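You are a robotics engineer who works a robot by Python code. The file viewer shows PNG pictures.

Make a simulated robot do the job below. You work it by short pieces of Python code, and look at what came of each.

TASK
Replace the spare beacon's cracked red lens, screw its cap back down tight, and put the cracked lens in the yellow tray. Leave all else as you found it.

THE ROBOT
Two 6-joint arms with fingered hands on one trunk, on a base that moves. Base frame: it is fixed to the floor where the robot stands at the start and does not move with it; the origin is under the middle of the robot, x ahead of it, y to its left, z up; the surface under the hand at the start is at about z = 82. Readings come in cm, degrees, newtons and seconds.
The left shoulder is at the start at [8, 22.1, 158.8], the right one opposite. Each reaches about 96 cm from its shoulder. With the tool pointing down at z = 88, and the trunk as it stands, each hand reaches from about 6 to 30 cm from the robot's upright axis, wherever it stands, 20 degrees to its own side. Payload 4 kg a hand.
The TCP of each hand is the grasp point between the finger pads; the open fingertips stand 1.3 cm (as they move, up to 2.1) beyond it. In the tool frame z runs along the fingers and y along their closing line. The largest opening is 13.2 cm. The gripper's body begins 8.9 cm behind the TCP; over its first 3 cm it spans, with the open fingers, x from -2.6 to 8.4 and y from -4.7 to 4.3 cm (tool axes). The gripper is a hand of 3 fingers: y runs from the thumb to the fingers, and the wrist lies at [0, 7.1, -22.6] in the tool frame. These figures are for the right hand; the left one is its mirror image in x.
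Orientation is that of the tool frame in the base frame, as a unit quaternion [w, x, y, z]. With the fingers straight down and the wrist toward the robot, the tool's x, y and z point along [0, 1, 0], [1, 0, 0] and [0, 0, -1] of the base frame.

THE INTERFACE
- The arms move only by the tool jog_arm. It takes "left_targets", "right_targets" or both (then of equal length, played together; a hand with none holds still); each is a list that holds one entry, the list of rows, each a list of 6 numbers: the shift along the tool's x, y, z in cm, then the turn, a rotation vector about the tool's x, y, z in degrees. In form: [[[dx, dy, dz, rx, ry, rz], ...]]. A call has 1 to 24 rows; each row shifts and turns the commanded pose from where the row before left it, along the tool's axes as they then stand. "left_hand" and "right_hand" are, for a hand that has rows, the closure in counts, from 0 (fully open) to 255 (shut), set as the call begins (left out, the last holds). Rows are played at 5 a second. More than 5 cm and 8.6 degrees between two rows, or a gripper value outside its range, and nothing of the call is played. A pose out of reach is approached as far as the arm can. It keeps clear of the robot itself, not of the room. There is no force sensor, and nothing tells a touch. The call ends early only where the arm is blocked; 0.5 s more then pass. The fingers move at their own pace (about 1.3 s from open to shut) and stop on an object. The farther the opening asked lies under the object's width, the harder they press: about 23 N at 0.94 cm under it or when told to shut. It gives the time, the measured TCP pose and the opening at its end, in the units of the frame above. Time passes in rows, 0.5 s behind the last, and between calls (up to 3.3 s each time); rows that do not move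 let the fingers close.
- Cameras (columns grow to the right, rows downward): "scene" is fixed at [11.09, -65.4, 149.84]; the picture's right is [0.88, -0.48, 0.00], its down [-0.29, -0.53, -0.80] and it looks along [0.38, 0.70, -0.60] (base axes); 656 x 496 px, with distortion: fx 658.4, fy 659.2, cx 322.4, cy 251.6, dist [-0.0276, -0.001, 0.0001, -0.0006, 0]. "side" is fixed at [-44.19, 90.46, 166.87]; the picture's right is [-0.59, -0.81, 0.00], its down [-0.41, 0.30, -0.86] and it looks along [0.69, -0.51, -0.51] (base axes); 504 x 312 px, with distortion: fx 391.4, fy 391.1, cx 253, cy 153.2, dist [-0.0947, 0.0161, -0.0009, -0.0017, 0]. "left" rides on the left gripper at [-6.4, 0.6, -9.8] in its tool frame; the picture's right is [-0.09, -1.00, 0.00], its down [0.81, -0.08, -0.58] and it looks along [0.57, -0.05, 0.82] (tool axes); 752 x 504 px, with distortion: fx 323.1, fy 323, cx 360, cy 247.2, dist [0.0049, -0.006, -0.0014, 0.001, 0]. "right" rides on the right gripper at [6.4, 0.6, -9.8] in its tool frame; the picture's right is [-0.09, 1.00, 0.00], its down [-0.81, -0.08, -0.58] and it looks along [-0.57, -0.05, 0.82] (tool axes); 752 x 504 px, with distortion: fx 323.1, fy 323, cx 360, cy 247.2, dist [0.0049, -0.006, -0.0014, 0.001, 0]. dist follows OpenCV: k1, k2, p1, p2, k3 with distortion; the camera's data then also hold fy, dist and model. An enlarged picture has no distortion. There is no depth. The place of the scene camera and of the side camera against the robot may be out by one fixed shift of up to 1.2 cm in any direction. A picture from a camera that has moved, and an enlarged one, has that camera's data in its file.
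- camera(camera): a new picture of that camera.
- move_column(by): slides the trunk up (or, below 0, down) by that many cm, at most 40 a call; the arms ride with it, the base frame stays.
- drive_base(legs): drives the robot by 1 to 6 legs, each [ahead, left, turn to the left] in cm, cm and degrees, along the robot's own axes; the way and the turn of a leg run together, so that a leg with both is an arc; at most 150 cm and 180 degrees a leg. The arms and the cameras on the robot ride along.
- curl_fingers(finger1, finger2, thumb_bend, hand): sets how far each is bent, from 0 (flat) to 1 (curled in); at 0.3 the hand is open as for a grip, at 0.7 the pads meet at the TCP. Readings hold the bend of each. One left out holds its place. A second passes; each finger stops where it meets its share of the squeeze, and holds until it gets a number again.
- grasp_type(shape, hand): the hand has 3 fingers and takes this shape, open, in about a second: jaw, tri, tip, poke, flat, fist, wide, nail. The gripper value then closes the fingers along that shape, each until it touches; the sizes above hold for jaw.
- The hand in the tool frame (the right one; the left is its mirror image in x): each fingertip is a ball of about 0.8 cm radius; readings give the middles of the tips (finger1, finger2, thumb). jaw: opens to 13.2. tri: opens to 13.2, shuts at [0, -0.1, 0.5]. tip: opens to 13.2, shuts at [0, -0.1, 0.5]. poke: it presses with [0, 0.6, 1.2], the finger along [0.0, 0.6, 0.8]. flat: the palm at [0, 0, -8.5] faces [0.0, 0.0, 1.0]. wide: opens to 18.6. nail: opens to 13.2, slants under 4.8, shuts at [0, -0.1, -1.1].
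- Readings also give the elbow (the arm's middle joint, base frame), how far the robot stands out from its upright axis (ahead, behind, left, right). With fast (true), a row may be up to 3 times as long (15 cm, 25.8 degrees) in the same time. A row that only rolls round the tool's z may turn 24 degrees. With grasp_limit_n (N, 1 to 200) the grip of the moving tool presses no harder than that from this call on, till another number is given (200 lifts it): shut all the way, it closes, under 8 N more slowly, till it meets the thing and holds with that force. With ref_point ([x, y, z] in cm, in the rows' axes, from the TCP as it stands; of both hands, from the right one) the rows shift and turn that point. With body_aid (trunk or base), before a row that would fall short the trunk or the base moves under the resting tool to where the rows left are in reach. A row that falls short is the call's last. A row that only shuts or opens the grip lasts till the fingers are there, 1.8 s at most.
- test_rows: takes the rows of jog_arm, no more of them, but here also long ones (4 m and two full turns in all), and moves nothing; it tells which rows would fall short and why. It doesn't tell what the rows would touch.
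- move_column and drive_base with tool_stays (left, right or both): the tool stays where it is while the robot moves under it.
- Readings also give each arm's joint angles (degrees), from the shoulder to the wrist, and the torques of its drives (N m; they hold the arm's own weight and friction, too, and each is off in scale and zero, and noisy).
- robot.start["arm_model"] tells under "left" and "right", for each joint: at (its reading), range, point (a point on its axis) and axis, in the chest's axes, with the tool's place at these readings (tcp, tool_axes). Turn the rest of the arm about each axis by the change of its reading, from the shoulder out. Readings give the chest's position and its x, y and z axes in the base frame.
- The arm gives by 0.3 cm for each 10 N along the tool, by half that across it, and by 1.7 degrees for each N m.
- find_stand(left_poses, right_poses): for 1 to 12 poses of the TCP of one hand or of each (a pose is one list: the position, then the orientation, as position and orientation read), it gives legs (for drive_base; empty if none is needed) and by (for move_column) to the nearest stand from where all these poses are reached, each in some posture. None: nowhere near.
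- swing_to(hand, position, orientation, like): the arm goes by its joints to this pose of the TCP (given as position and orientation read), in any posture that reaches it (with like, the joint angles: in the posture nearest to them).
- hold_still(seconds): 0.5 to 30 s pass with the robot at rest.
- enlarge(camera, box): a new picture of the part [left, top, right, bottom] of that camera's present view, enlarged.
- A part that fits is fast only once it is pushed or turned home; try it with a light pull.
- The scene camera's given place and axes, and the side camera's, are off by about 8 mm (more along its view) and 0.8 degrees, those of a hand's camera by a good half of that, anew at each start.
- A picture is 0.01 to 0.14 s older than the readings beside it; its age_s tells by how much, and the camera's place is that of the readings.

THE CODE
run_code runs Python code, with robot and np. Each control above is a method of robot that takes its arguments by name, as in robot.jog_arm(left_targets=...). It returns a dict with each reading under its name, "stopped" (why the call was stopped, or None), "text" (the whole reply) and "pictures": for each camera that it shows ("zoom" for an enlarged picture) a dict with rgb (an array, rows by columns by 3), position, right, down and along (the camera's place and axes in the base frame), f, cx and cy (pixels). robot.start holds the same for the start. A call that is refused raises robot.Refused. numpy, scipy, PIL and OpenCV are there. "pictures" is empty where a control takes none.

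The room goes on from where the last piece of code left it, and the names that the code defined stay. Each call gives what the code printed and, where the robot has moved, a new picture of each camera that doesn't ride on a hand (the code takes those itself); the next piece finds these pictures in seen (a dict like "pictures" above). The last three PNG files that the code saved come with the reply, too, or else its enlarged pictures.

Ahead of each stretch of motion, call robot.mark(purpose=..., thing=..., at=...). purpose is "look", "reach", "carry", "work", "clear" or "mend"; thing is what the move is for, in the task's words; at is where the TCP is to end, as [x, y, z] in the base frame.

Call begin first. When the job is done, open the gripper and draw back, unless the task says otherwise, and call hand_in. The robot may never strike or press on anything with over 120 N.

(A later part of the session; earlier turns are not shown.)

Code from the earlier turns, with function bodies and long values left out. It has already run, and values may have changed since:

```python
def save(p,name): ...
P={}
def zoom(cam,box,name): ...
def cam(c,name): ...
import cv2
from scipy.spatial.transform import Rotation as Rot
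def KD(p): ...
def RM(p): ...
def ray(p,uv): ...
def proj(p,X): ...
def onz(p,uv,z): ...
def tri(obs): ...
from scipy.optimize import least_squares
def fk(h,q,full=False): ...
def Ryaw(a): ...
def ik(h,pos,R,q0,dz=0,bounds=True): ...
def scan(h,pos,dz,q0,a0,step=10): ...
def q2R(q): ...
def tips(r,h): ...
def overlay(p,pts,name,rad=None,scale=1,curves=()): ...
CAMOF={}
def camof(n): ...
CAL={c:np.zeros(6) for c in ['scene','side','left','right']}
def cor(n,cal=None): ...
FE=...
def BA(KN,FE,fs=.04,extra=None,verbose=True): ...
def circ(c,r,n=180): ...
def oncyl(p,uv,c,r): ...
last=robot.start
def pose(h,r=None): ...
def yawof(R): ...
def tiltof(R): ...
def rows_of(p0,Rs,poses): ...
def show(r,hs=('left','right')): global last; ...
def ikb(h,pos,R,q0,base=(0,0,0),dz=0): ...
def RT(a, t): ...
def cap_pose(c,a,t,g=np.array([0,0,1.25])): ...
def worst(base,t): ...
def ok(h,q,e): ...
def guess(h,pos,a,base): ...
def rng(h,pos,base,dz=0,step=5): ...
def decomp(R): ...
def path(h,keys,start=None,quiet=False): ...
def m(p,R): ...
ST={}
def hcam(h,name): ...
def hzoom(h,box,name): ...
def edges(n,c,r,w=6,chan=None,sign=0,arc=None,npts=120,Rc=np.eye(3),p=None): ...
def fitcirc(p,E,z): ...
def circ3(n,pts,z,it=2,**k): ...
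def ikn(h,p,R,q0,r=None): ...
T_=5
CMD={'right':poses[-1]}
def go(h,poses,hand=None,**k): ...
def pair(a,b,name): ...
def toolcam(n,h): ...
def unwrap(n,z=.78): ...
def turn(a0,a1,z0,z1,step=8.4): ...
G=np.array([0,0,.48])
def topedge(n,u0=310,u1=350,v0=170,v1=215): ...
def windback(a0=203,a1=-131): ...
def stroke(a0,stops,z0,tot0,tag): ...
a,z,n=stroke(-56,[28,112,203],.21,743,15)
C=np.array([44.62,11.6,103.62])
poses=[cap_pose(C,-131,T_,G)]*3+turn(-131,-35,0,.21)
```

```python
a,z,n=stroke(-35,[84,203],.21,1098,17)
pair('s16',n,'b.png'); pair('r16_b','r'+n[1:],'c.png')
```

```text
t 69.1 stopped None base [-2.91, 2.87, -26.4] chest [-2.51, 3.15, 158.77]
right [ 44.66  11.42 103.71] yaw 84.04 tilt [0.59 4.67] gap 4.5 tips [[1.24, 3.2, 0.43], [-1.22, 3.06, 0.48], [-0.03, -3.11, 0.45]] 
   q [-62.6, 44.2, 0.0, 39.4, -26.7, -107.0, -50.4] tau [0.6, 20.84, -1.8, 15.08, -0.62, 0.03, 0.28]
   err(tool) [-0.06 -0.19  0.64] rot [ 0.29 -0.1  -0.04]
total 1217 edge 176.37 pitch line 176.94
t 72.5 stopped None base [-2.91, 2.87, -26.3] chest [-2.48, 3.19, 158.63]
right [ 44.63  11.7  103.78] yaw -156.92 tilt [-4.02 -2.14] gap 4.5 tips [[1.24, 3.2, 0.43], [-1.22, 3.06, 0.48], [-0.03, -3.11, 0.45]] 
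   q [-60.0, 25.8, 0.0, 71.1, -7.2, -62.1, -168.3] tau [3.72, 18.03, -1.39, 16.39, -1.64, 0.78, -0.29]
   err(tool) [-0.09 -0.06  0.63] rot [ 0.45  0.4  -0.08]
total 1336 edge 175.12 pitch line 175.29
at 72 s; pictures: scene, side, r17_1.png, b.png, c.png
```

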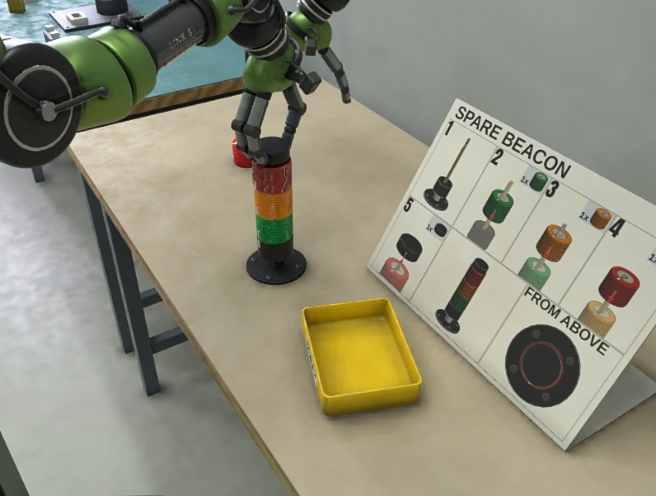

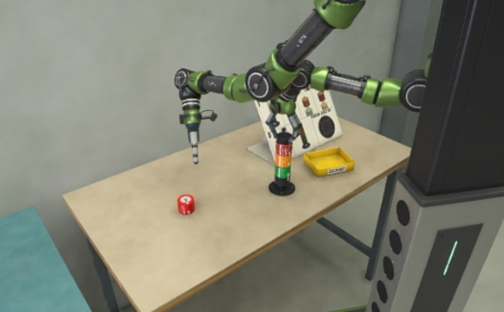

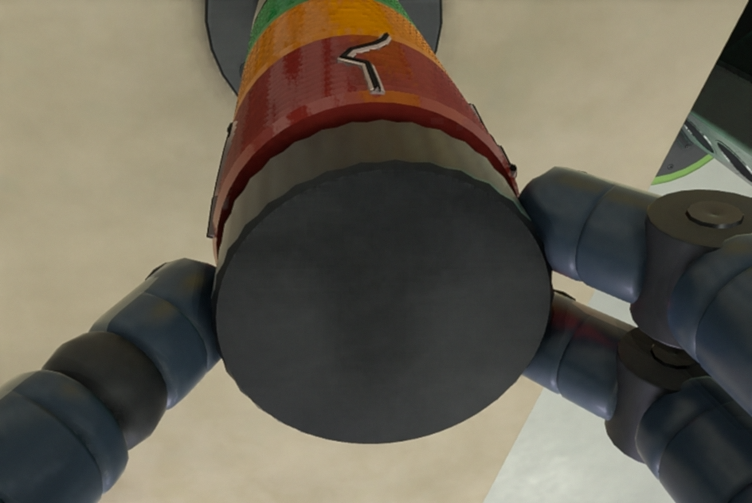

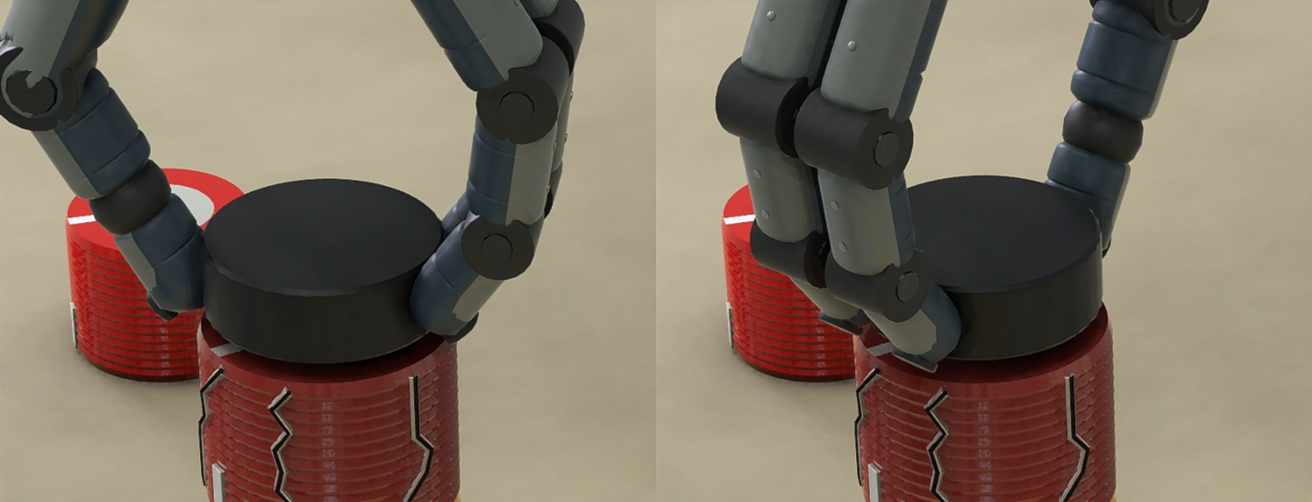

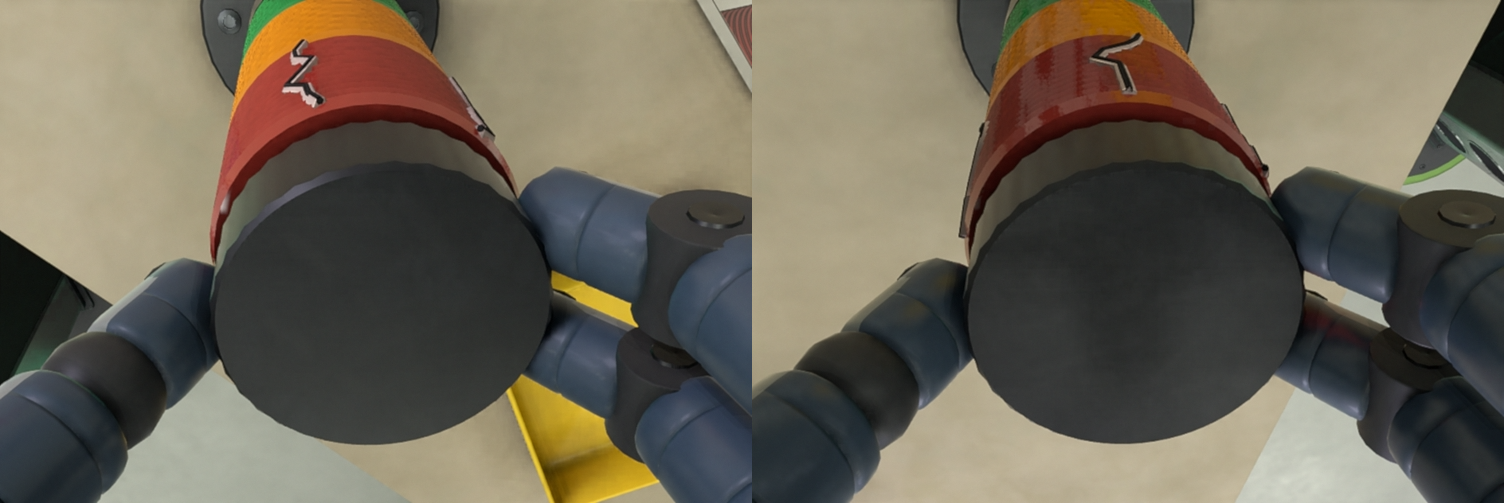

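```python
NOM={'right':dict(position=np.array([6.4,.6,-9.8]),right=np.array([-.09,1,0]),down=np.array([-.81,-.08,-.58]),along=np.array([-.57,-.05,.82])),
     'left':dict(position=np.array([-6.4,.6,-9.8]),right=np.array([-.09,-1,0]),down=np.array([.81,-.08,-.58]),along=np.array([.57,-.05,.82]))}
ts=[toolcam(n,'right') for n in ST if n.startswith('r')]
for k in NOM['right']:
    v=np.mean([t[k] for t in ts],0); print(k,v.round(3)); NOM['right'][k]=v
    NOM['left'][k]=v*[-1,1,1]*(-1 if k=='right' else 1)
def tcam(n,h):
    p=dict(P[n]); p.update(NOM[h]); c=CAL[h]; M=RM(p)
    p['position']=p['position']+M@c[:3]; M=M@Rot.from_rotvec(np.radians(c[3:])).as_matrix(); p['right'],p['down'],p['along']=M.T
    return p
def fit3(p,E,c0,r,Rc,free_r=False,free_tilt=False):
    rs=np.array([ray(p,e)[1] for e in E]); o=p['position']
    def f(x):
        nrm=Rc@(np.array([x[3],x[4],1.]) if free_tilt else np.array([0,0,1.])); nrm/=np.linalg.norm(nrm)
        Q=o+rs*(((x[:3]-o)@nrm)/(rs@nrm))[:,None]; return np.linalg.norm(Q-x[:3],axis=1)-r
    s=least_squares(f,np.r_[c0,0,0] if free_tilt else c0,loss='cauchy',f_scale=.02); return s.x,np.median(abs(s.fun))
RCAP=Rot.from_euler('x',T_,degrees=True).as_matrix()
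def capin(n):
    p=tcam(n,'right'); c=np.array([0,.05,-.35])
    for w,arc in [(16,[(-50,50),(140,220)]),(8,[(-50,50),(130,230)]),(4,[(-50,50),(130,230)])]:
        E=edges(n,c,2.69,w=w,sign=1,arc=arc,npts=360,Rc=RCAP,p=p); c,e=fit3(p,E,c,2.69,RCAP)
    return c,round(e,3)
for n in ['r3_b','r4_b','r5_b','r6_b','r7_b','r8_b','r9_b','r11_b','r13_b','r14_b','r15_2','r16_b','r17_1']: print(n,*capin(n))
```

```text
position [ 6.36  0.6  -9.83]
right [-0.09  1.   -0.  ]
down [-0.81 -0.08 -0.57]
along [-0.57 -0.05  0.82]
r3_b [ 0.21  0.13 -0.3 ] 0.006
r4_b [ 0.06  0.08 -0.39] 0.006
r5_b [ 0.08  0.2  -0.43] 0.006
r6_b [ 0.09  0.23 -0.46] 0.008
r7_b [ 0.05  0.14 -0.39] 0.007
r8_b [ 0.06  0.13 -0.39] 0.006
r9_b [-0.11  0.16 -0.46] 0.007
r11_b [-0.22  0.23 -0.22] 0.001
r13_b [-0.    0.23 -0.39] 0.006
r14_b [ 0.05  0.15 -0.56] 0.006
r15_2 [ 0.05  0.13 -0.5 ] 0.007
r16_b [ 0.05  0.29 -0.61] 0.008
r17_1 [ 0.05  0.3  -0.58] 0.006
at 72 s; pictures: none, as the robot has not moved
```

```python
REF=np.array([.05,.2,-.47])
def regrip(tag,a0,a1,Cnow,dz):
    global C
    CMD['right']=cap_pose(Cnow,a0,T_,G); C=np.array(Cnow)+[0,0,dz]
    poses=windback(a0,a1)
    robot.mark(purpose='reach',thing='cap',at=[float(v) for v in poses[-1][0]])
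    go('right',poses,110,fast=True)
    hzoom('right',[200,100,540,340],f'r{tag}_o'); c,e=capin(f'r{tag}_o'); d=CMD['right'][1]@(c-REF); print('cap in hand',c,e,'correction',d)
    if e<.02 and np.linalg.norm(d)<.45: C=C+d
regrip(18,203,-131,[44.58,11.62,103.28],.12)
poses=[cap_pose(C,-131,T_,G)]*3+turn(-131,-10,0,.22)
robot.mark(purpose='work',thing='cap',at=[float(v) for v in poses[-1][0]])
r=go('right',poses,255)
hzoom('right',[200,100,540,340],'r18_b'); print(capin('r18_b'))
zoom('scene',[222,110,322,186],'s18'); ST['s18']=last
print(topedge('s18',310,350,150,210),184.54-(1457-668)*.01385)
pair('s17_1','s18','b.png'); pair('r17_1','r18_b','c.png')
```

```text
t 77.4 stopped None base [-2.91, 2.87, -26.4] chest [-2.6, 3.08, 158.77]
right [ 44.75  11.63 104.08] yaw -130.76 tilt [-3.14 -3.84] gap 7.46 tips [[1.19, 4.49, 0.59], [-1.16, 4.55, 0.51], [-0.06, -4.57, 0.35]] 
   q [-57.5, 26.3, 0.0, 70.9, 11.4, -63.8, 159.8] tau [1.03, 15.05, -1.88, 13.02, 0.23, 0.53, 0.25]
   err(tool) [ 0.12 -0.06 -0.21] rot [ 0.04  0.15 -0.24]
cap in hand [-0.09  0.24 -0.25] 0.006 correction [-0.14  0.05 -0.22]
t 81.4 stopped None base [-2.91, 2.87, -26.4] chest [-2.42, 3.06, 158.74]
right [ 44.41  11.45 103.82] yaw -9.74 tilt [ 4.72 -0.81] gap 4.65 tips [[1.26, 3.1, 0.49], [-1.1, 3.03, 0.49], [0.0, -3.23, 0.23]] 
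   q [-55.9, 45.4, 0.0, 37.5, 22.7, -109.9, 41.7] tau [-1.21, 21.05, -1.41, 13.58, 1.72, -0.13, -0.08]
   err(tool) [-0.22  0.05  0.06] rot [ 0.2   0.02 -0.26]
(array([-0.1 ,  0.28, -0.33]), np.float64(0.001))
173.73841369202367 173.61235
at 81 s; pictures: scene, side, s18.png, b.png, c.png
```

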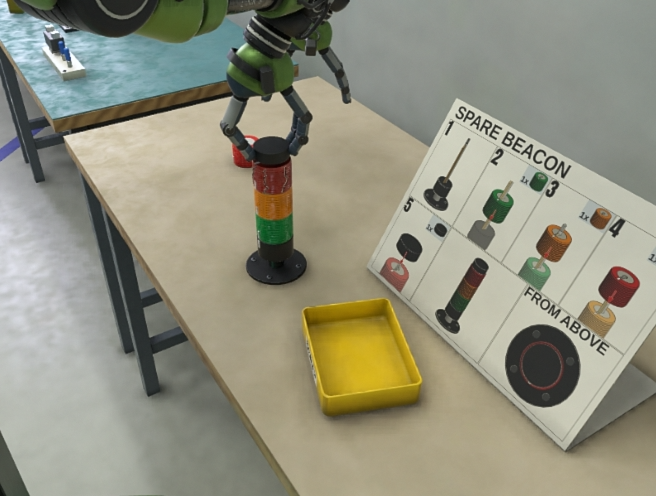

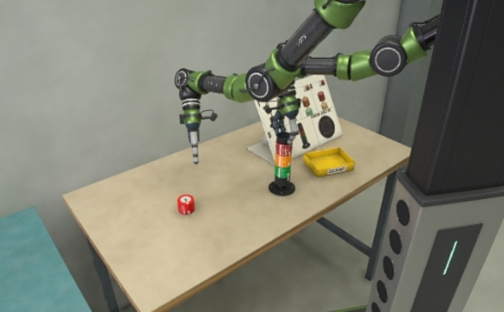

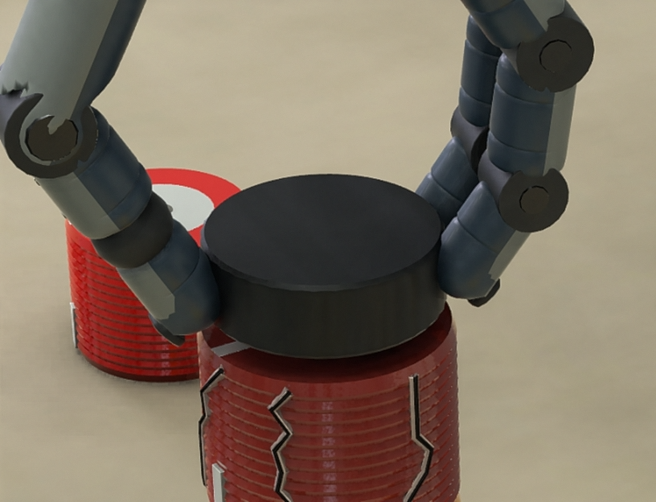

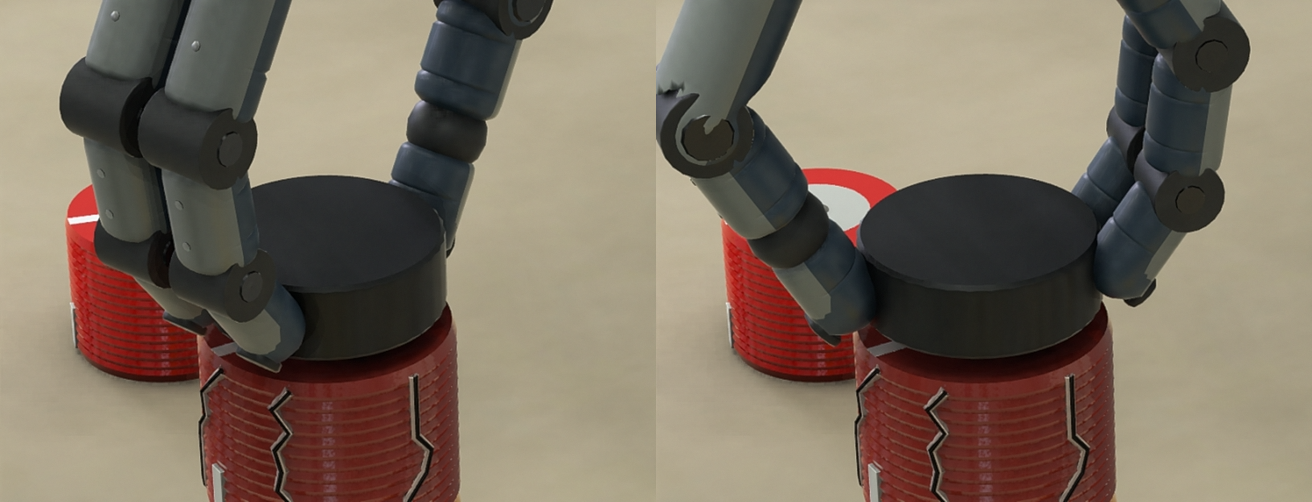

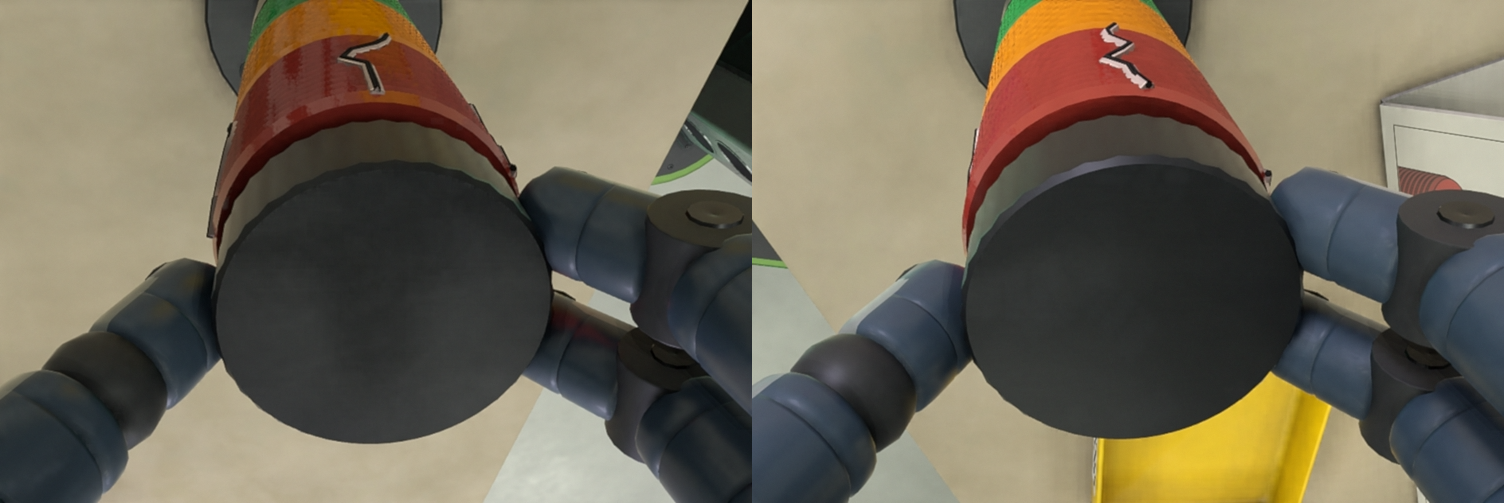

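```python
a,z,n=stroke(-10,[96,203],.22,1457,19)
print(capin('r'+n[1:]))
pair('s18',n,'b.png'); pair('r18_b','r'+n[1:],'c.png')
```

```text
t 84.4 stopped None base [-2.91, 2.88, -26.3] chest [-2.44, 3.1, 158.75]
right [ 44.62  11.42 104.08] yaw 96.18 tilt [-0.95  4.76] gap 4.64 tips [[1.16, 3.02, 0.52], [-1.1, 3.03, 0.49], [0.0, -3.23, 0.23]] 
   q [-63.1, 41.6, 0.0, 44.8, -30.7, -104.0, -62.5] tau [-1.09, 16.83, -1.4, 10.81, 0.38, -0.37, -0.22]
   err(tool) [-0.16 -0.21 -0.17] rot [ 0.16  0.44 -0.17]
total 1563 edge 164.28 pitch line 172.14
(array([ 0.17,  0.27, -0.66]), np.float64(0.012))
at 84 s; pictures: scene, side, r19_0.png, b.png, c.png
```

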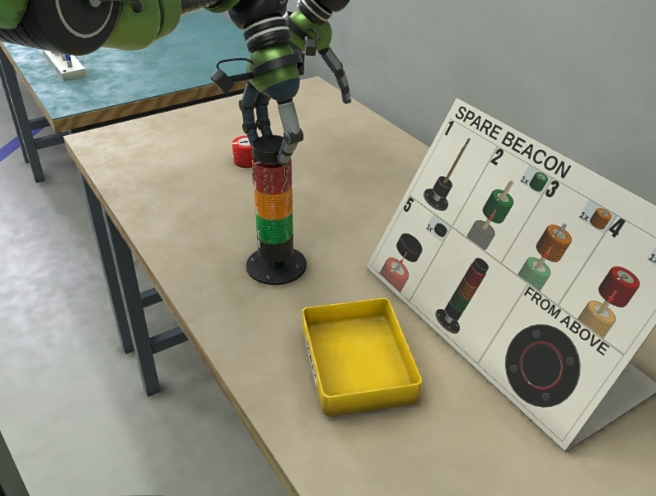

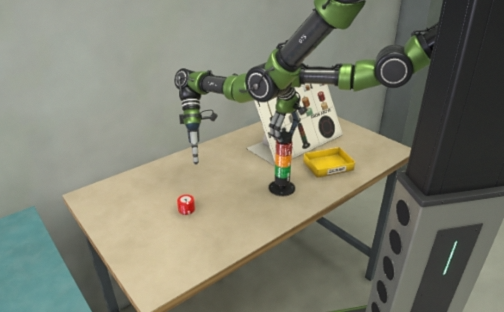

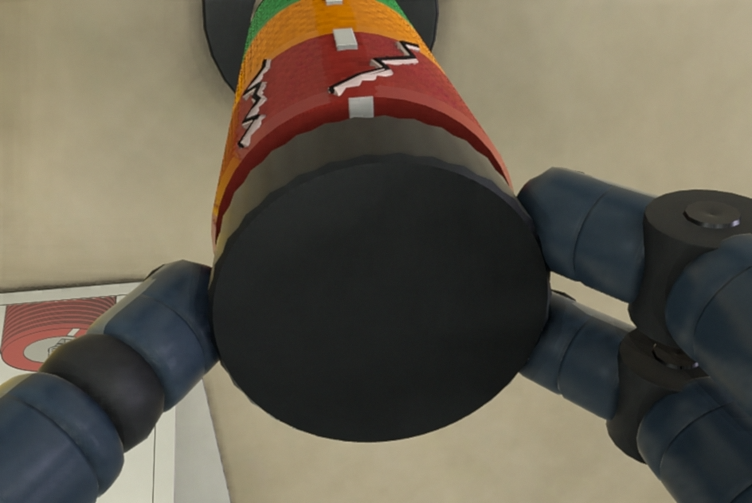

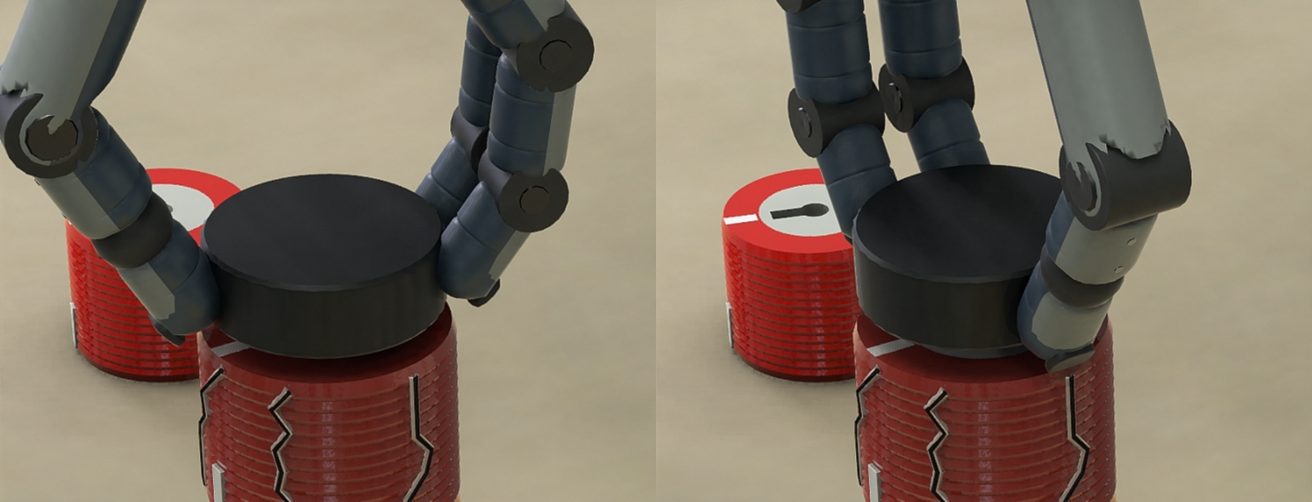

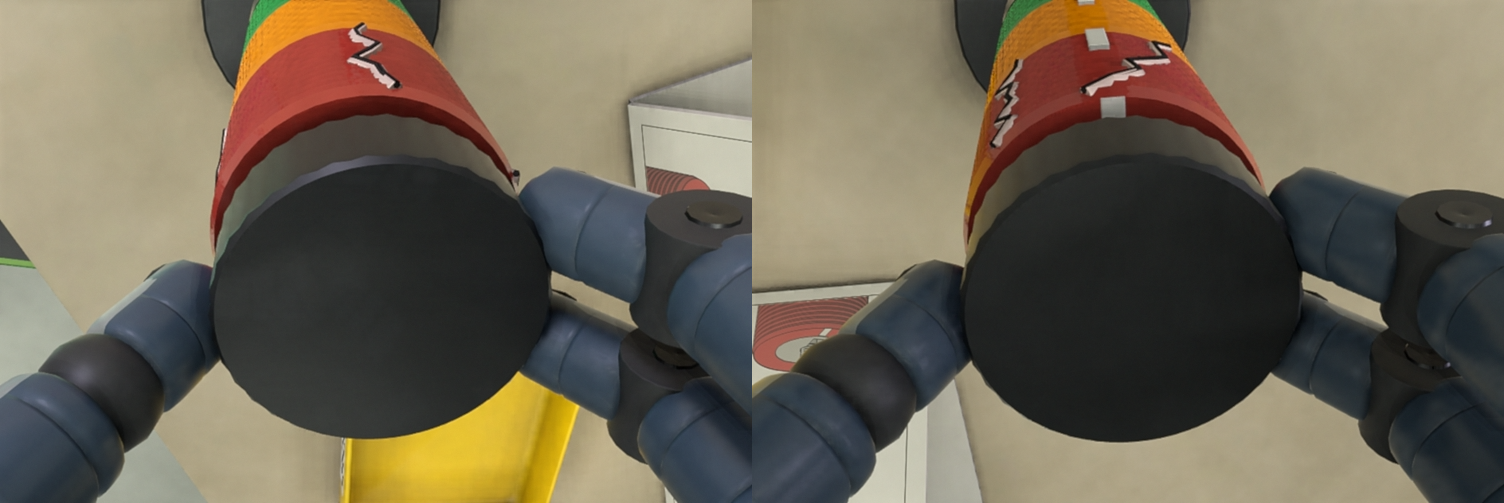

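```python
def captilt(n):
    p=tcam(n,'right'); out=[]
    c,e=capin(n)
    # outer rim of the top and of the bottom edge (the side facing the camera)
    E1=np.vstack([edges(n,c,2.69,w=5,sign=1,arc=[(-50,50),(130,230)],npts=360,Rc=RCAP,p=p)])
    x,e=fit3(p,E1,c,2.69,RCAP,free_tilt=True); return x[:3],np.degrees(x[3:]),round(e,3)
for n in ['r8_b','r13_b','r17_1','r19_0']: print(n,*captilt(n))
def scenecap(n,c0):
    p=cor(n); c=np.array(c0,float)
    for w in (8,4):
        E=edges(n,c,2.69,w=w,sign=0,npts=180,arc=[(30,110),(170,300)],p=p); c,e=fit3(p,E,c,2.69,np.eye(3))
    return c,e
FREE=dict(C=C.copy(),cmd=CMD['right'],meas=pose('right'))
pr,Rr=pose('right'); park=np.array([18,-28,107.])
keysR=[(3,pr+[0,0,2.2],96,5),(5,pr+[-.8,-.8,4.2],101,5),(11,[37,-2,109],125,5),(18,[24,-20,108],130,5),(24,park,125,5)]
rowsR,posesR=path('right',keysR,start=(pr,RT(96,5)))
keysL=[(3,[64,36.8,98.6],-9,14),(7,[64,36.5,99.5],22,24),(12,[61,33,102],62,21),(18,[52,21.5,107],105,8),(22,[45.6,12.8,107.3],127,1),(24,[44.55,11.6,106.5],130,0)]
rowsL,posesL=path('left',keysL)
for h,ps in (('right',posesR),('left',posesL)):
    q=last[h+'_joint angles']; o=[]
    for p,R in ps: q,e=ikn(h,p,R,q); o.append(q)
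    print(h,np.min(o,0),np.max(o,0))
print(robot.test_rows(right_targets=[rowsR],left_targets=[rowsL])['text'])
```

```text
r8_b [ 0.03  0.13 -0.34] [-0.55 -0.02] 0.004
r13_b [-0.04  0.23 -0.33] [-0.73 -0.05] 0.004
r17_1 [-0.   0.3 -0.5] [-0.98  0.28] 0.004
r19_0 [ 0.08  0.27 -0.49] [-1.94 -0.18] 0.004
right rows 24 max step 3.54 4.99
left rows 24 max step 3.19 8.45
right [ -63.1   -25.99    0.     46.87  -36.71 -110.24 -137.16] [-16.42  41.06   0.   133.73 -24.12 -82.13 -63.  ]
left [  21.32  -17.57    0.     55.48  -22.09 -113.28  -41.03] [ 46.06  30.36   0.   126.75  33.43 -79.57 137.28]
every row is in reach
left fingertips at the last pose, as now bent (base frame): [[40.5, 17.9, 106.2], [38.7, 16.4, 106.2], [49.2, 5.7, 106.4]]
right fingertips at the last pose, as now bent (base frame): [[15.3, -26.3, 106.6], [17.3, -24.9, 106.6], [19.8, -30.5, 106.3]]
at 84 s; pictures: scene, side
```

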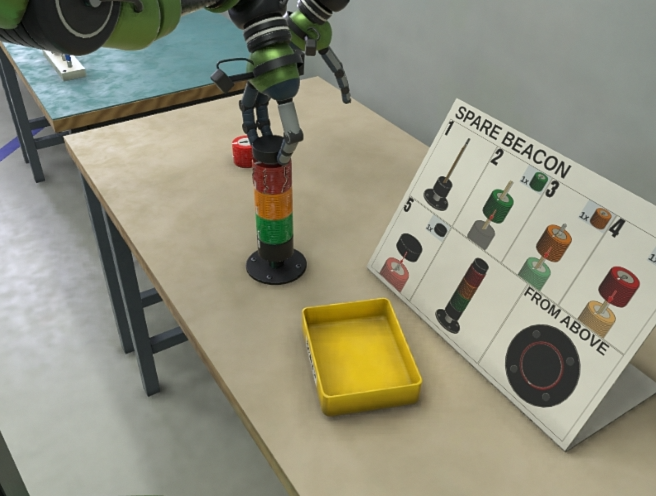

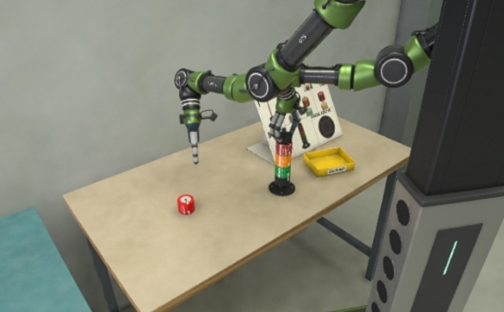

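```python
p1,R1=CMD['right']
poses=[(p1+[0,0,d],R1) for d in (.4,1.2,2.2)]
robot.mark(purpose='carry',thing='cap',at=[float(v) for v in poses[-1][0]])
r=go('right',poses)
hzoom('right',[200,100,540,340],'r20_b'); print(captilt('r20_b'))
zoom('scene',[222,110,322,186],'s20'); ST['s20']=last
zoom('side',[244,110,328,162],'d20'); ST['d20']=last
LIFT=dict(cmd=CMD['right'],meas=pose('right'))
```

```text
t 85.4 stopped None base [-2.92, 2.87, -26.4] chest [-2.52, 3.06, 158.74]
right [ 44.4   11.56 106.14] yaw 96.42 tilt [-0.62  4.89] gap 4.64 tips [[1.16, 3.02, 0.52], [-1.1, 3.03, 0.49], [0.0, -3.23, 0.23]] 
   q [-63.4, 40.3, 0.0, 50.8, -31.4, -107.7, -64.7] tau [1.16, 17.32, -1.93, 11.62, -0.49, 0.0, 0.31]
   err(tool) [ 0.05 -0.06 -0.02] rot [ 0.06  0.1  -0.42]
(array([ 0.09,  0.27, -0.5 ]), array([-1.24, -0.15]), np.float64(0.004))
at 85 s; pictures: scene, side, r20_b.png, s20.png, d20.png
```

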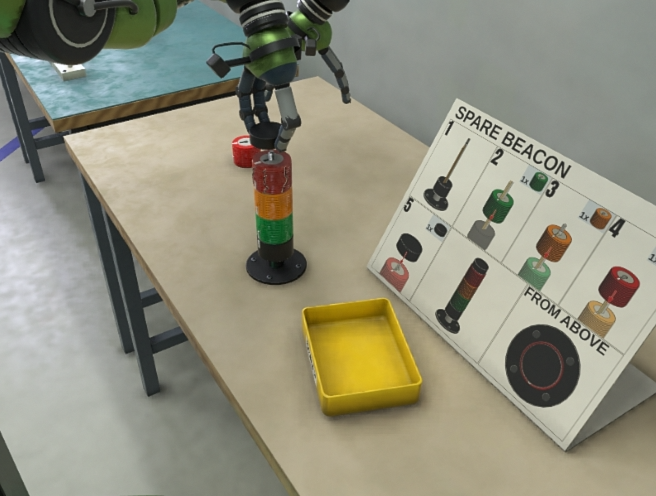

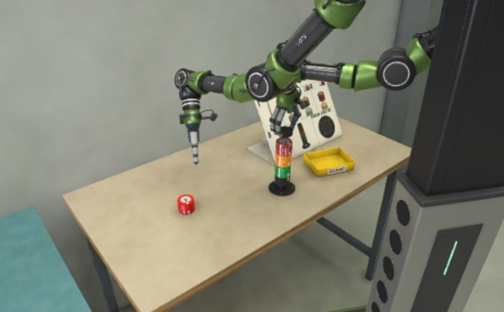

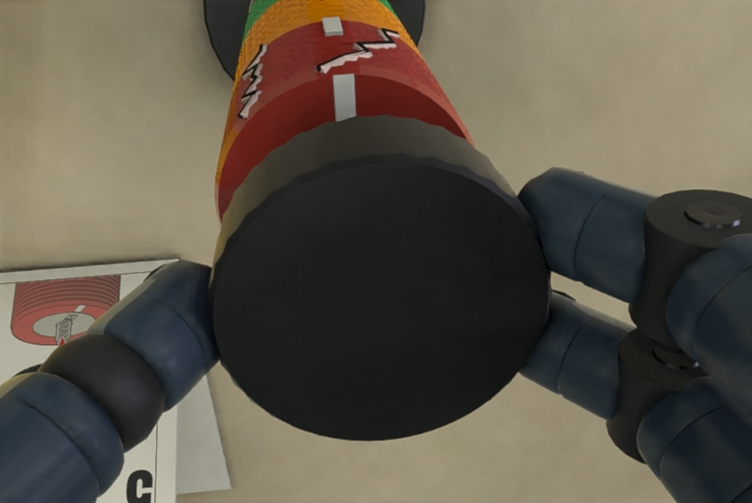

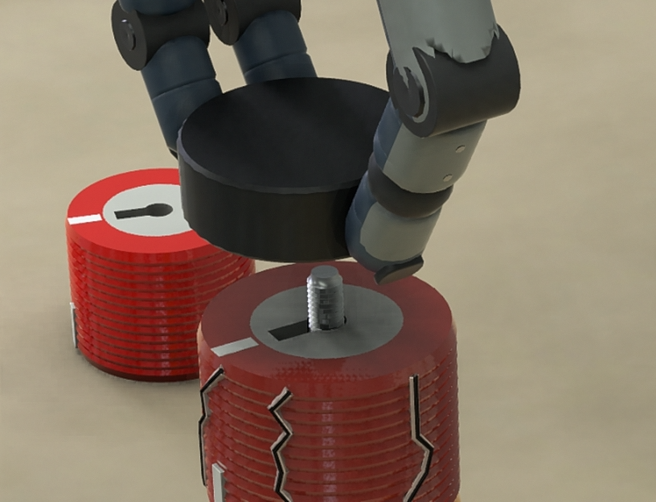

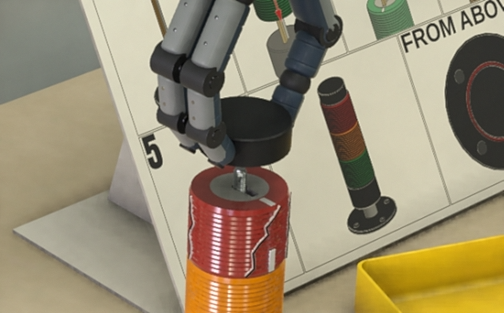

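```python
pr,Rr=CMD['right']
keysR=[(3,pr+[-1.2,-1.5,1.5],103,5),(9,[37,-2,109],125,5),(17,[24,-20,108],130,5),(24,park,125,5)]
rowsR,posesR=path('right',keysR,start=(pr,Rr))
rowsL,posesL=path('left',keysL)
tx=robot.test_rows(right_targets=[rowsR],left_targets=[rowsL])['text']; print(tx)
assert 'every row' in tx
robot.mark(purpose='reach',thing='cracked red lens',at=[44.55,11.6,106.5])
r=robot.jog_arm(right_targets=[rowsR],left_targets=[rowsL],left_hand=85); show(r)
CMD['right']=posesR[-1]; CMD['left']=posesL[-1]
hcam('left','l1'); CAMOF['l1']='left'
hzoom('left',[230,40,530,280],'l1_b')
zoom('scene',[222,110,322,186],'s21'); ST['s21']=last
```

```text
right rows 24 max step 3.1 4.57
left rows 24 max step 3.19 8.45
every row is in reach
left fingertips at the last pose, as now bent (base frame): [[40.5, 17.9, 106.2], [38.7, 16.4, 106.2], [49.2, 5.7, 106.4]]
right fingertips at the last pose, as now bent (base frame): [[15.5, -26.5, 106.7], [17.4, -25.1, 106.8], [20.0, -30.7, 106.4]]
t 91.6 stopped None base [-2.91, 2.87, -26.4] chest [-2.93, 2.87, 158.77]
left [ 44.57  11.45 106.63] yaw 130.13 tilt [0.22 0.08] gap 8.76 tips [[-1.19, 5.22, 0.56], [1.21, 5.18, 0.49], [0.04, -5.3, 0.44]] 
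   q [21.5, -17.7, 0.0, 126.4, 27.5, -79.1, 137.1] tau [-1.47, 1.3, 0.22, 7.38, 0.2, 0.35, -0.18]
right [ 18.34 -28.25 107.01] yaw 125.54 tilt [-2.45  3.9 ] gap 4.65 tips [[1.16, 3.02, 0.52], [-1.1, 3.03, 0.49], [0.0, -3.23, 0.23]] 
   q [-16.6, -25.3, 0.0, 133.1, -24.0, -81.5, -137.4] tau [0.43, 2.59, -1.58, 11.87, -0.41, 0.32, 0.31]
at 92 s; pictures: scene, side, l1.png, l1_b.png, s21.png
```

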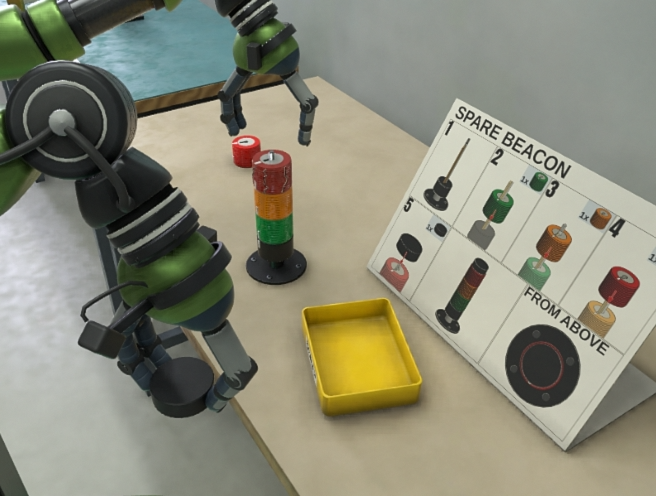

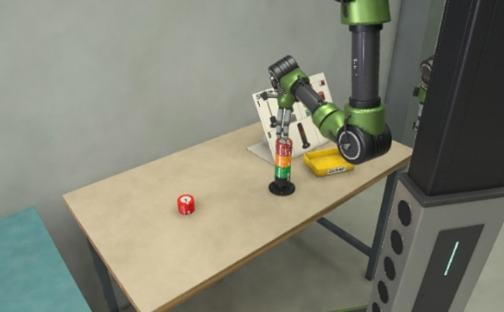

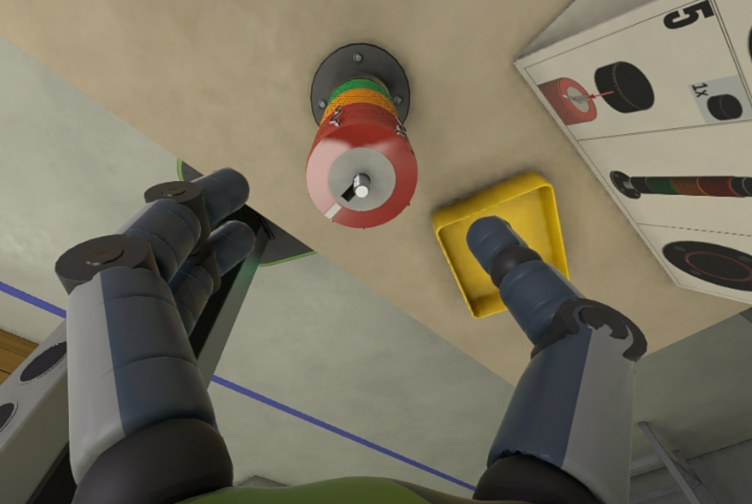

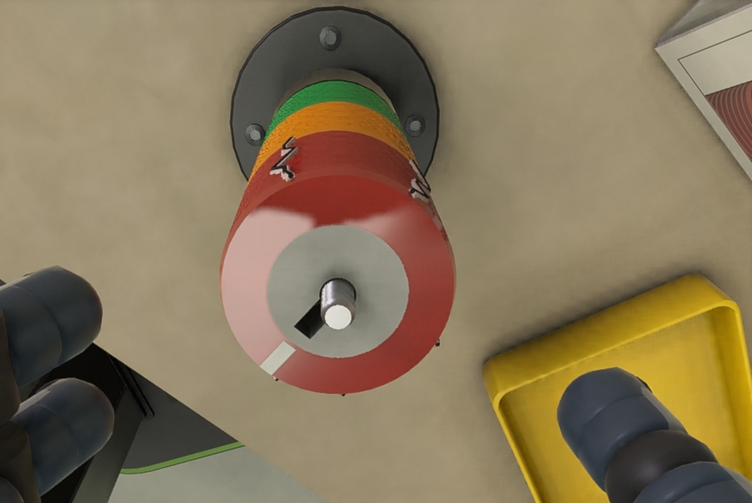

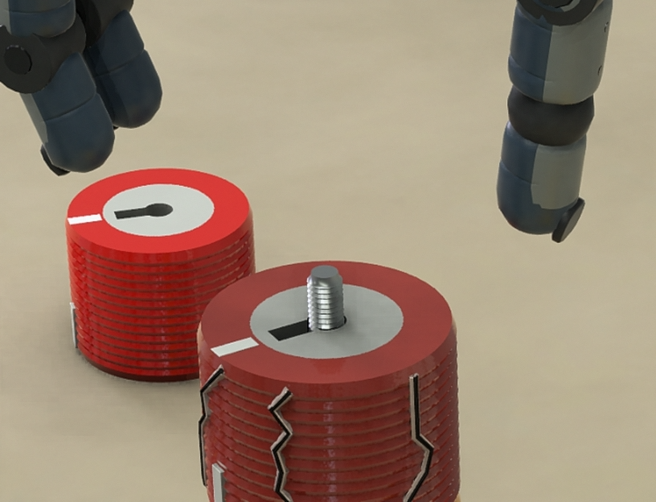

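```python
hzoom('left',[170,140,290,290],'l1_f'); hzoom('left',[440,190,560,290],'l1_t')
h1=circ3('s21',[(250,322),(327,285),(403,320),(327,358)],102.17,chan=[0,1,0],sign=-1,arc=[(110,175),(200,380)])
h2=circ3('l1_b',[(267,292),(338,225),(409,290),(338,358)],102.17,chan=[0,1,0],sign=-1,arc=[(-60,60),(200,290)])
print(tips(last,'left'))
overlay(cor('s21'),tips(last,'left'),'a.png',.8)
T=np.array(last['left_fingertips'])
overlay(tcam('l1_f','left'),T,'b.png',.8); overlay(tcam('l1_t','left'),T,'c.png',.8)
```

```text
s21 [ 44.44  11.62 102.17] r 1.715 res 0.001 81
l1_b [ 44.67  11.54 102.17] r 1.58 res 0.005 66
[[ 42.12  16.21 106.07]
 [ 40.31  14.63 106.13]
 [ 47.96   7.37 106.2 ]]
at 92 s; pictures: a.png, b.png, c.png
```

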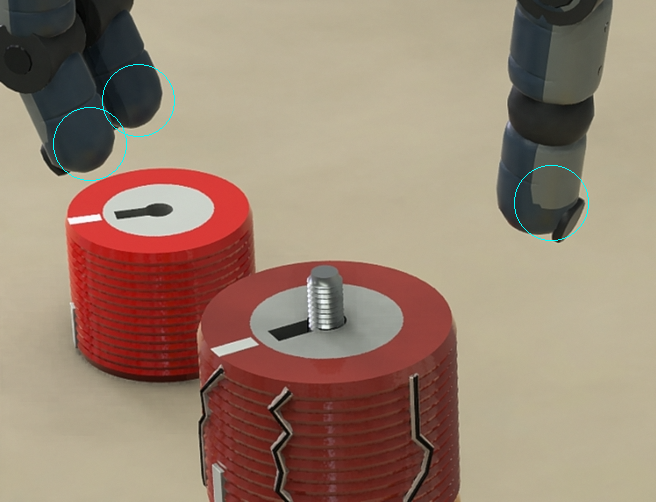

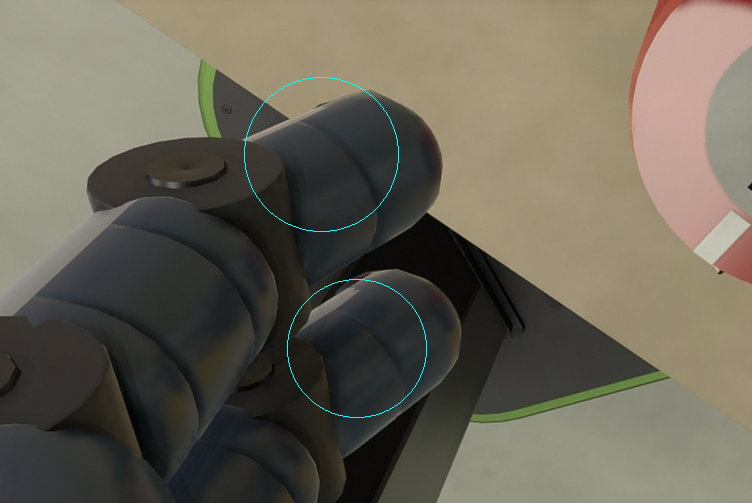

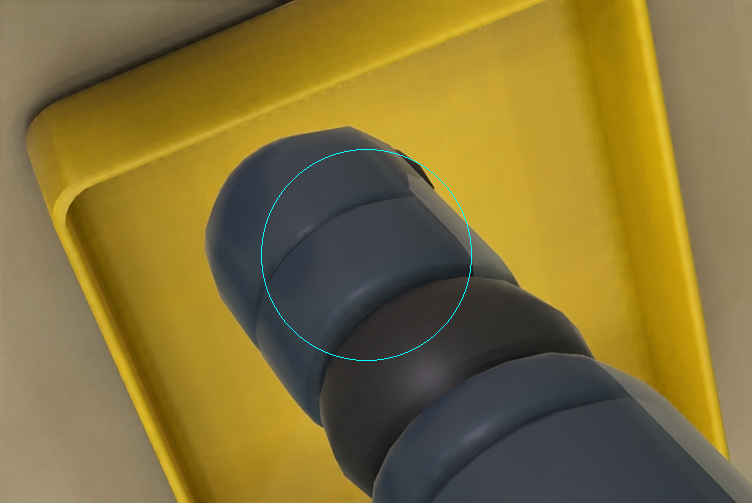

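```python
for n in ['r0','r0_foot','r0_card','s_rf','s_lf','d_lf','d_beacon','l0']: ST[n]=robot.start
for n in ['r0','r0_foot','r0_card','r1']: CAMOF[n]='right'
TIP=[('s_rf',(83,358),'right',2),('s_rf',(545,252),'right',1),('s_rf',(503,218),'right',0),('s_lf',(271,417),'left',2),
     ('d_lf',(248,257),'left',2),('d_lf',(160,173),'left',1),('d_lf',(186,163),'left',0),('d_beacon',(263,90),'right',2),
     ('r0',(163,257),'right',2),('r0',(592,195),'right',0),('r0',(571,252),'right',1),
     ('r3_b',(110,311),'right',2),('r3_b',(654,210),'right',0),('r3_b',(634,328),'right',1),
     ('d3',(160,175.5),'right',2),('d3',(320,178),'right',1),
     ('l1_f',(367,165),'left',0),('l1_f',(393,337),'left',1),('l1_t',(312,232),'left',2),
     ('s21',(126,92),'left',0),('s21',(78,137),'left',1),('s21',(535,196),'left',2)]
FE['hub']=[('s21',h1[2]),('l1_b',h2[2])]
FE['rod']=[('s21',(324,272.5)),('l1_b',(338,316))]
FE['mark']=[('s21',(215,351.5)),('l1_b',(266,371))]
FE['screwD']+=[('l1_b',(330,37)),('r3_b',(227,25))][:1]; FE['screwC']+=[('l1_b',(254,133))]; FE['screwA']+=[('l1_b',(415,125))]
FE['cardc']+=[('l1_b',(656,49))]; FE['cardi']+=[('l1_b',(679,60))]
FE['cap']+=[('r3_b',tuple(proj(tcam('r3_b','right'),capin('r3_b')[0])[0].round(2)))]
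def BA2(fs=.025,verbose=True):
    names=[k for k in FE if len(FE[k])>1]; cs=list(CAL)
    pr={'scene':[.6,.6,.9,.5,.5,.5],'side':[.6,.6,.9,.5,.5,.5],'left':[.3,.3,.6,.3,.3,.3],'right':[.3,.3,.6,.3,.3,.3]}
    sts={}
    for k in names:
        for n,uv in FE[k]:
            if camof(n) in('left','right'): sts.setdefault((ST[n]['t'],camof(n)),ST[n])
    for n,uv,h,i in TIP: sts.setdefault((ST[n]['t'],h),ST[n])
    sk=list(sts); X0=[tri([(cor(n),uv) for n,uv in FE[k]])[0] for k in names]; nr={}
    def nrm(n,uv):
        if (n,uv) not in nr:
            K,d=KD(P[n]); nr[(n,uv)]=cv2.undistortPoints(np.array([[uv]],float),K,d)[0,0]
        return nr[(n,uv)]
    base={c:(np.array(P[c+'0']['position']),RM(P[c+'0'])) for c in('scene','side')}
    base.update({h:(NOM[h]['position'],RM(NOM[h])) for h in('left','right')}); tp={k:pose(k[1],sts[k]) for k in sk}
    o1=24+6*len(sk)
    def f(x,rep=False):
        cm={c:(base[c][0]+base[c][1]@x[6*i:6*i+3],base[c][1]@Rot.from_rotvec(np.radians(x[6*i+3:6*i+6])).as_matrix()) for i,c in enumerate(cs)}
        tl={k:(tp[k][0]+x[24+6*i:27+6*i],Rot.from_rotvec(np.radians(x[27+6*i:30+6*i])).as_matrix()@tp[k][1]) for i,k in enumerate(sk)}
        def res(n,uv,Xw):
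            c=camof(n)
            if c in('left','right'): p,R=tl[(ST[n]['t'],c)]; Xw=R.T@(Xw-p)
            Xc=cm[c][1].T@(Xw-cm[c][0]); return Xc[:2]-nrm(n,uv)*Xc[2]
        out=[x[6*i:6*i+6]/pr[c] for i,c in enumerate(cs)]+[x[24:o1]/np.tile([.1,.1,.1,.17,.17,.17],len(sk))]
        for n,uv,h,i in TIP:
            p,R=tl[(ST[n]['t'],h)]; r=res(n,uv,p+R@np.array(ST[n][h+'_fingertips'][i])); out.append(r/.08)
            if rep: print('T',n,i,r)
        for i,k in enumerate(names):
            Xw=x[o1+3*i:o1+3*i+3]; rr=[res(n,uv,Xw) for n,uv in FE[k]]; out+=[r/(fs*(3 if n.startswith('d') else 1)) for r,(n,uv) in zip(rr,FE[k])]
            if rep: print(k,Xw,np.linalg.norm(rr,axis=1))
        if rep:
            for i,k in enumerate(sk): print(k,x[24+6*i:30+6*i])
        return tl if rep else np.concatenate(out)
    s=least_squares(f,np.r_[np.concatenate([CAL[c] for c in cs]),np.zeros(6*len(sk)),np.ravel(X0)],loss='soft_l1',f_scale=2)
    tl=f(s.x,True)
    for i,c in enumerate(cs): CAL[c]=s.x[6*i:6*i+6]
    print(CAL); return {k:s.x[o1+3*i:o1+3*i+3] for i,k in enumerate(names)},tl
CAL_OLD={k:v.copy() for k,v in CAL.items()}
X,TLP=BA2()
p,R=TLP[(last['t'],'left')]; print('hub in tool',R.T@(X['hub']-p),'rod',R.T@(X['rod']-p))
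```

```text
T s_rf 2 [-0.02 -0.09]
T s_rf 1 [-0.02  0.1 ]
T s_rf 0 [0.05 0.01]
T s_lf 2 [-0.07  0.03]
T d_lf 2 [ 0.02 -0.1 ]
T d_lf 1 [-0.03  0.01]
T d_lf 0 [0.   0.03]
T d_beacon 2 [0.05 0.04]
T r0 2 [ 0.04 -0.02]
T r0 0 [ 0.11 -0.07]
T r0 1 [ 0.   -0.01]
T r3_b 2 [-0.08  0.05]
T r3_b 0 [-0.02 -0.  ]
T r3_b 1 [0.01 0.02]
T d3 2 [ 0.01 -0.05]
T d3 1 [-0.01  0.07]
T l1_f 0 [-0.01 -0.09]
T l1_f 1 [ 0.02 -0.01]
T l1_t 2 [0.03 0.05]
T s21 0 [-0.01  0.04]
T s21 1 [-0.03 -0.01]
T s21 2 [ 0.07 -0.  ]
cap [ 44.54  11.54 103.8 ] [0.01 0.05 0.01 0.01 0.  ]
lens [54.13 46.16 86.51] [0.01 0.08 0.  ]
cardc [57.18  3.85 82.62] [0.01 0.01 0.01]
cardi [57.56  2.94 83.17] [0.01 0.01 0.01]
arrow [60.74 -1.85 88.18] [0.01 0.01]
cardback [76.52  4.93 82.17] [0.   0.04]
screwA [47.41  9.04 82.79] [0.04 0.01 0.01 0.01 0.01]
screwB [42.02  8.71 82.75] [0.02 0.02 0.02 0.02]
screwC [41.67 14.14 82.69] [0.01 0.05 0.01]
screwD [47.06 14.43 82.65] [0.01 0.01 0.01 0.  ]
hub [ 44.56  11.56 102.06] [0. 0.]
rod [ 44.56  11.56 103.25] [0.01 0.01]
mark [ 41.77  11.36 102.08] [0. 0.]
(4.8, 'right') [ 0.1   0.05 -0.08  0.02 -0.01  0.07]
(9.1, 'right') [-0.03 -0.07  0.03  0.01  0.08  0.04]
(10.6, 'right') [ 0.    0.04  0.04 -0.02  0.03  0.02]
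(0.0, 'right') [ 0.01 -0.04 -0.02 -0.07 -0.   -0.09]
(91.6, 'left') [-0.14  0.04  0.07 -0.02  0.05  0.05]
(0.0, 'left') [ 0.06  0.01 -0.03 -0.   -0.04 -0.05]
{'scene': array([ 0.09,  1.43, -1.07, -0.05,  0.18, -0.42]), 'side': array([ 0.55, -0.08, -0.36, -0.2 , -0.14,  0.08]), 'left': array([-0.06,  0.11, -1.05, -0.2 ,  0.11, -0.03]), 'right': array([-0.27, -0.55,  0.62, -0.39, -0.04, -0.09])}
hub in tool [-0.14 -0.03  4.65] rod [-0.14 -0.03  3.45]
at 92 s; pictures: none, as the robot has not moved
```

```python
p,R=TLP[(last['t'],'left')]; CMD['left']=(p,Ryaw(130))
pg=np.r_[X['hub'][:2],X['hub'][2]-1.07]
poses=[(np.r_[pg[:2],z],Ryaw(130)) for z in (105.7,104,102.4,101.4,pg[2])]
robot.mark(purpose='reach',thing='cracked red lens',at=[float(v) for v in pg])
r=go('left',poses)
hzoom('left',[230,130,530,370],'l2_b')
r=go('left',[poses[-1]],255,grasp_limit_n=15)
hzoom('left',[230,130,530,370],'l3_b')
zoom('scene',[222,110,322,186],'s22'); ST['s22']=last
pair('l2_b','l3_b','a.png')
```

```text
t 93.0 stopped None base [-2.91, 2.87, -26.4] chest [-2.93, 2.87, 158.77]
left [ 44.5   11.55 100.92] yaw 130.13 tilt [0.22 0.08] gap 8.76 tips [[-1.19, 5.22, 0.56], [1.21, 5.18, 0.49], [0.04, -5.3, 0.44]] 
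   q [21.7, -18.6, 0.0, 117.4, 28.9, -70.5, 132.1] tau [-1.01, 1.71, 0.5, 8.09, 0.44, 0.41, -0.23]
   err(tool) [0.06 0.03 0.07] rot [ 0.08 -0.22 -0.13]
t 95.3 stopped None base [-2.91, 2.87, -26.4] chest [-2.9, 2.88, 158.77]
left [ 44.6   11.59 100.96] yaw 130.13 tilt [0.22 0.08] gap 4.55 tips [[-1.16, 2.97, 0.51], [1.22, 3.0, 0.54], [0.03, -3.19, 0.35]] 
   q [21.6, -18.6, 0.0, 117.5, 28.8, -70.5, 132.2] tau [-1.68, 1.53, 0.86, 6.96, 0.54, -0.09, -0.01]
   err(tool) [-0.05 -0.    0.03] rot [ 0.08 -0.22 -0.13]
at 95 s; pictures: scene, side, l3_b.png, s22.png, a.png
```

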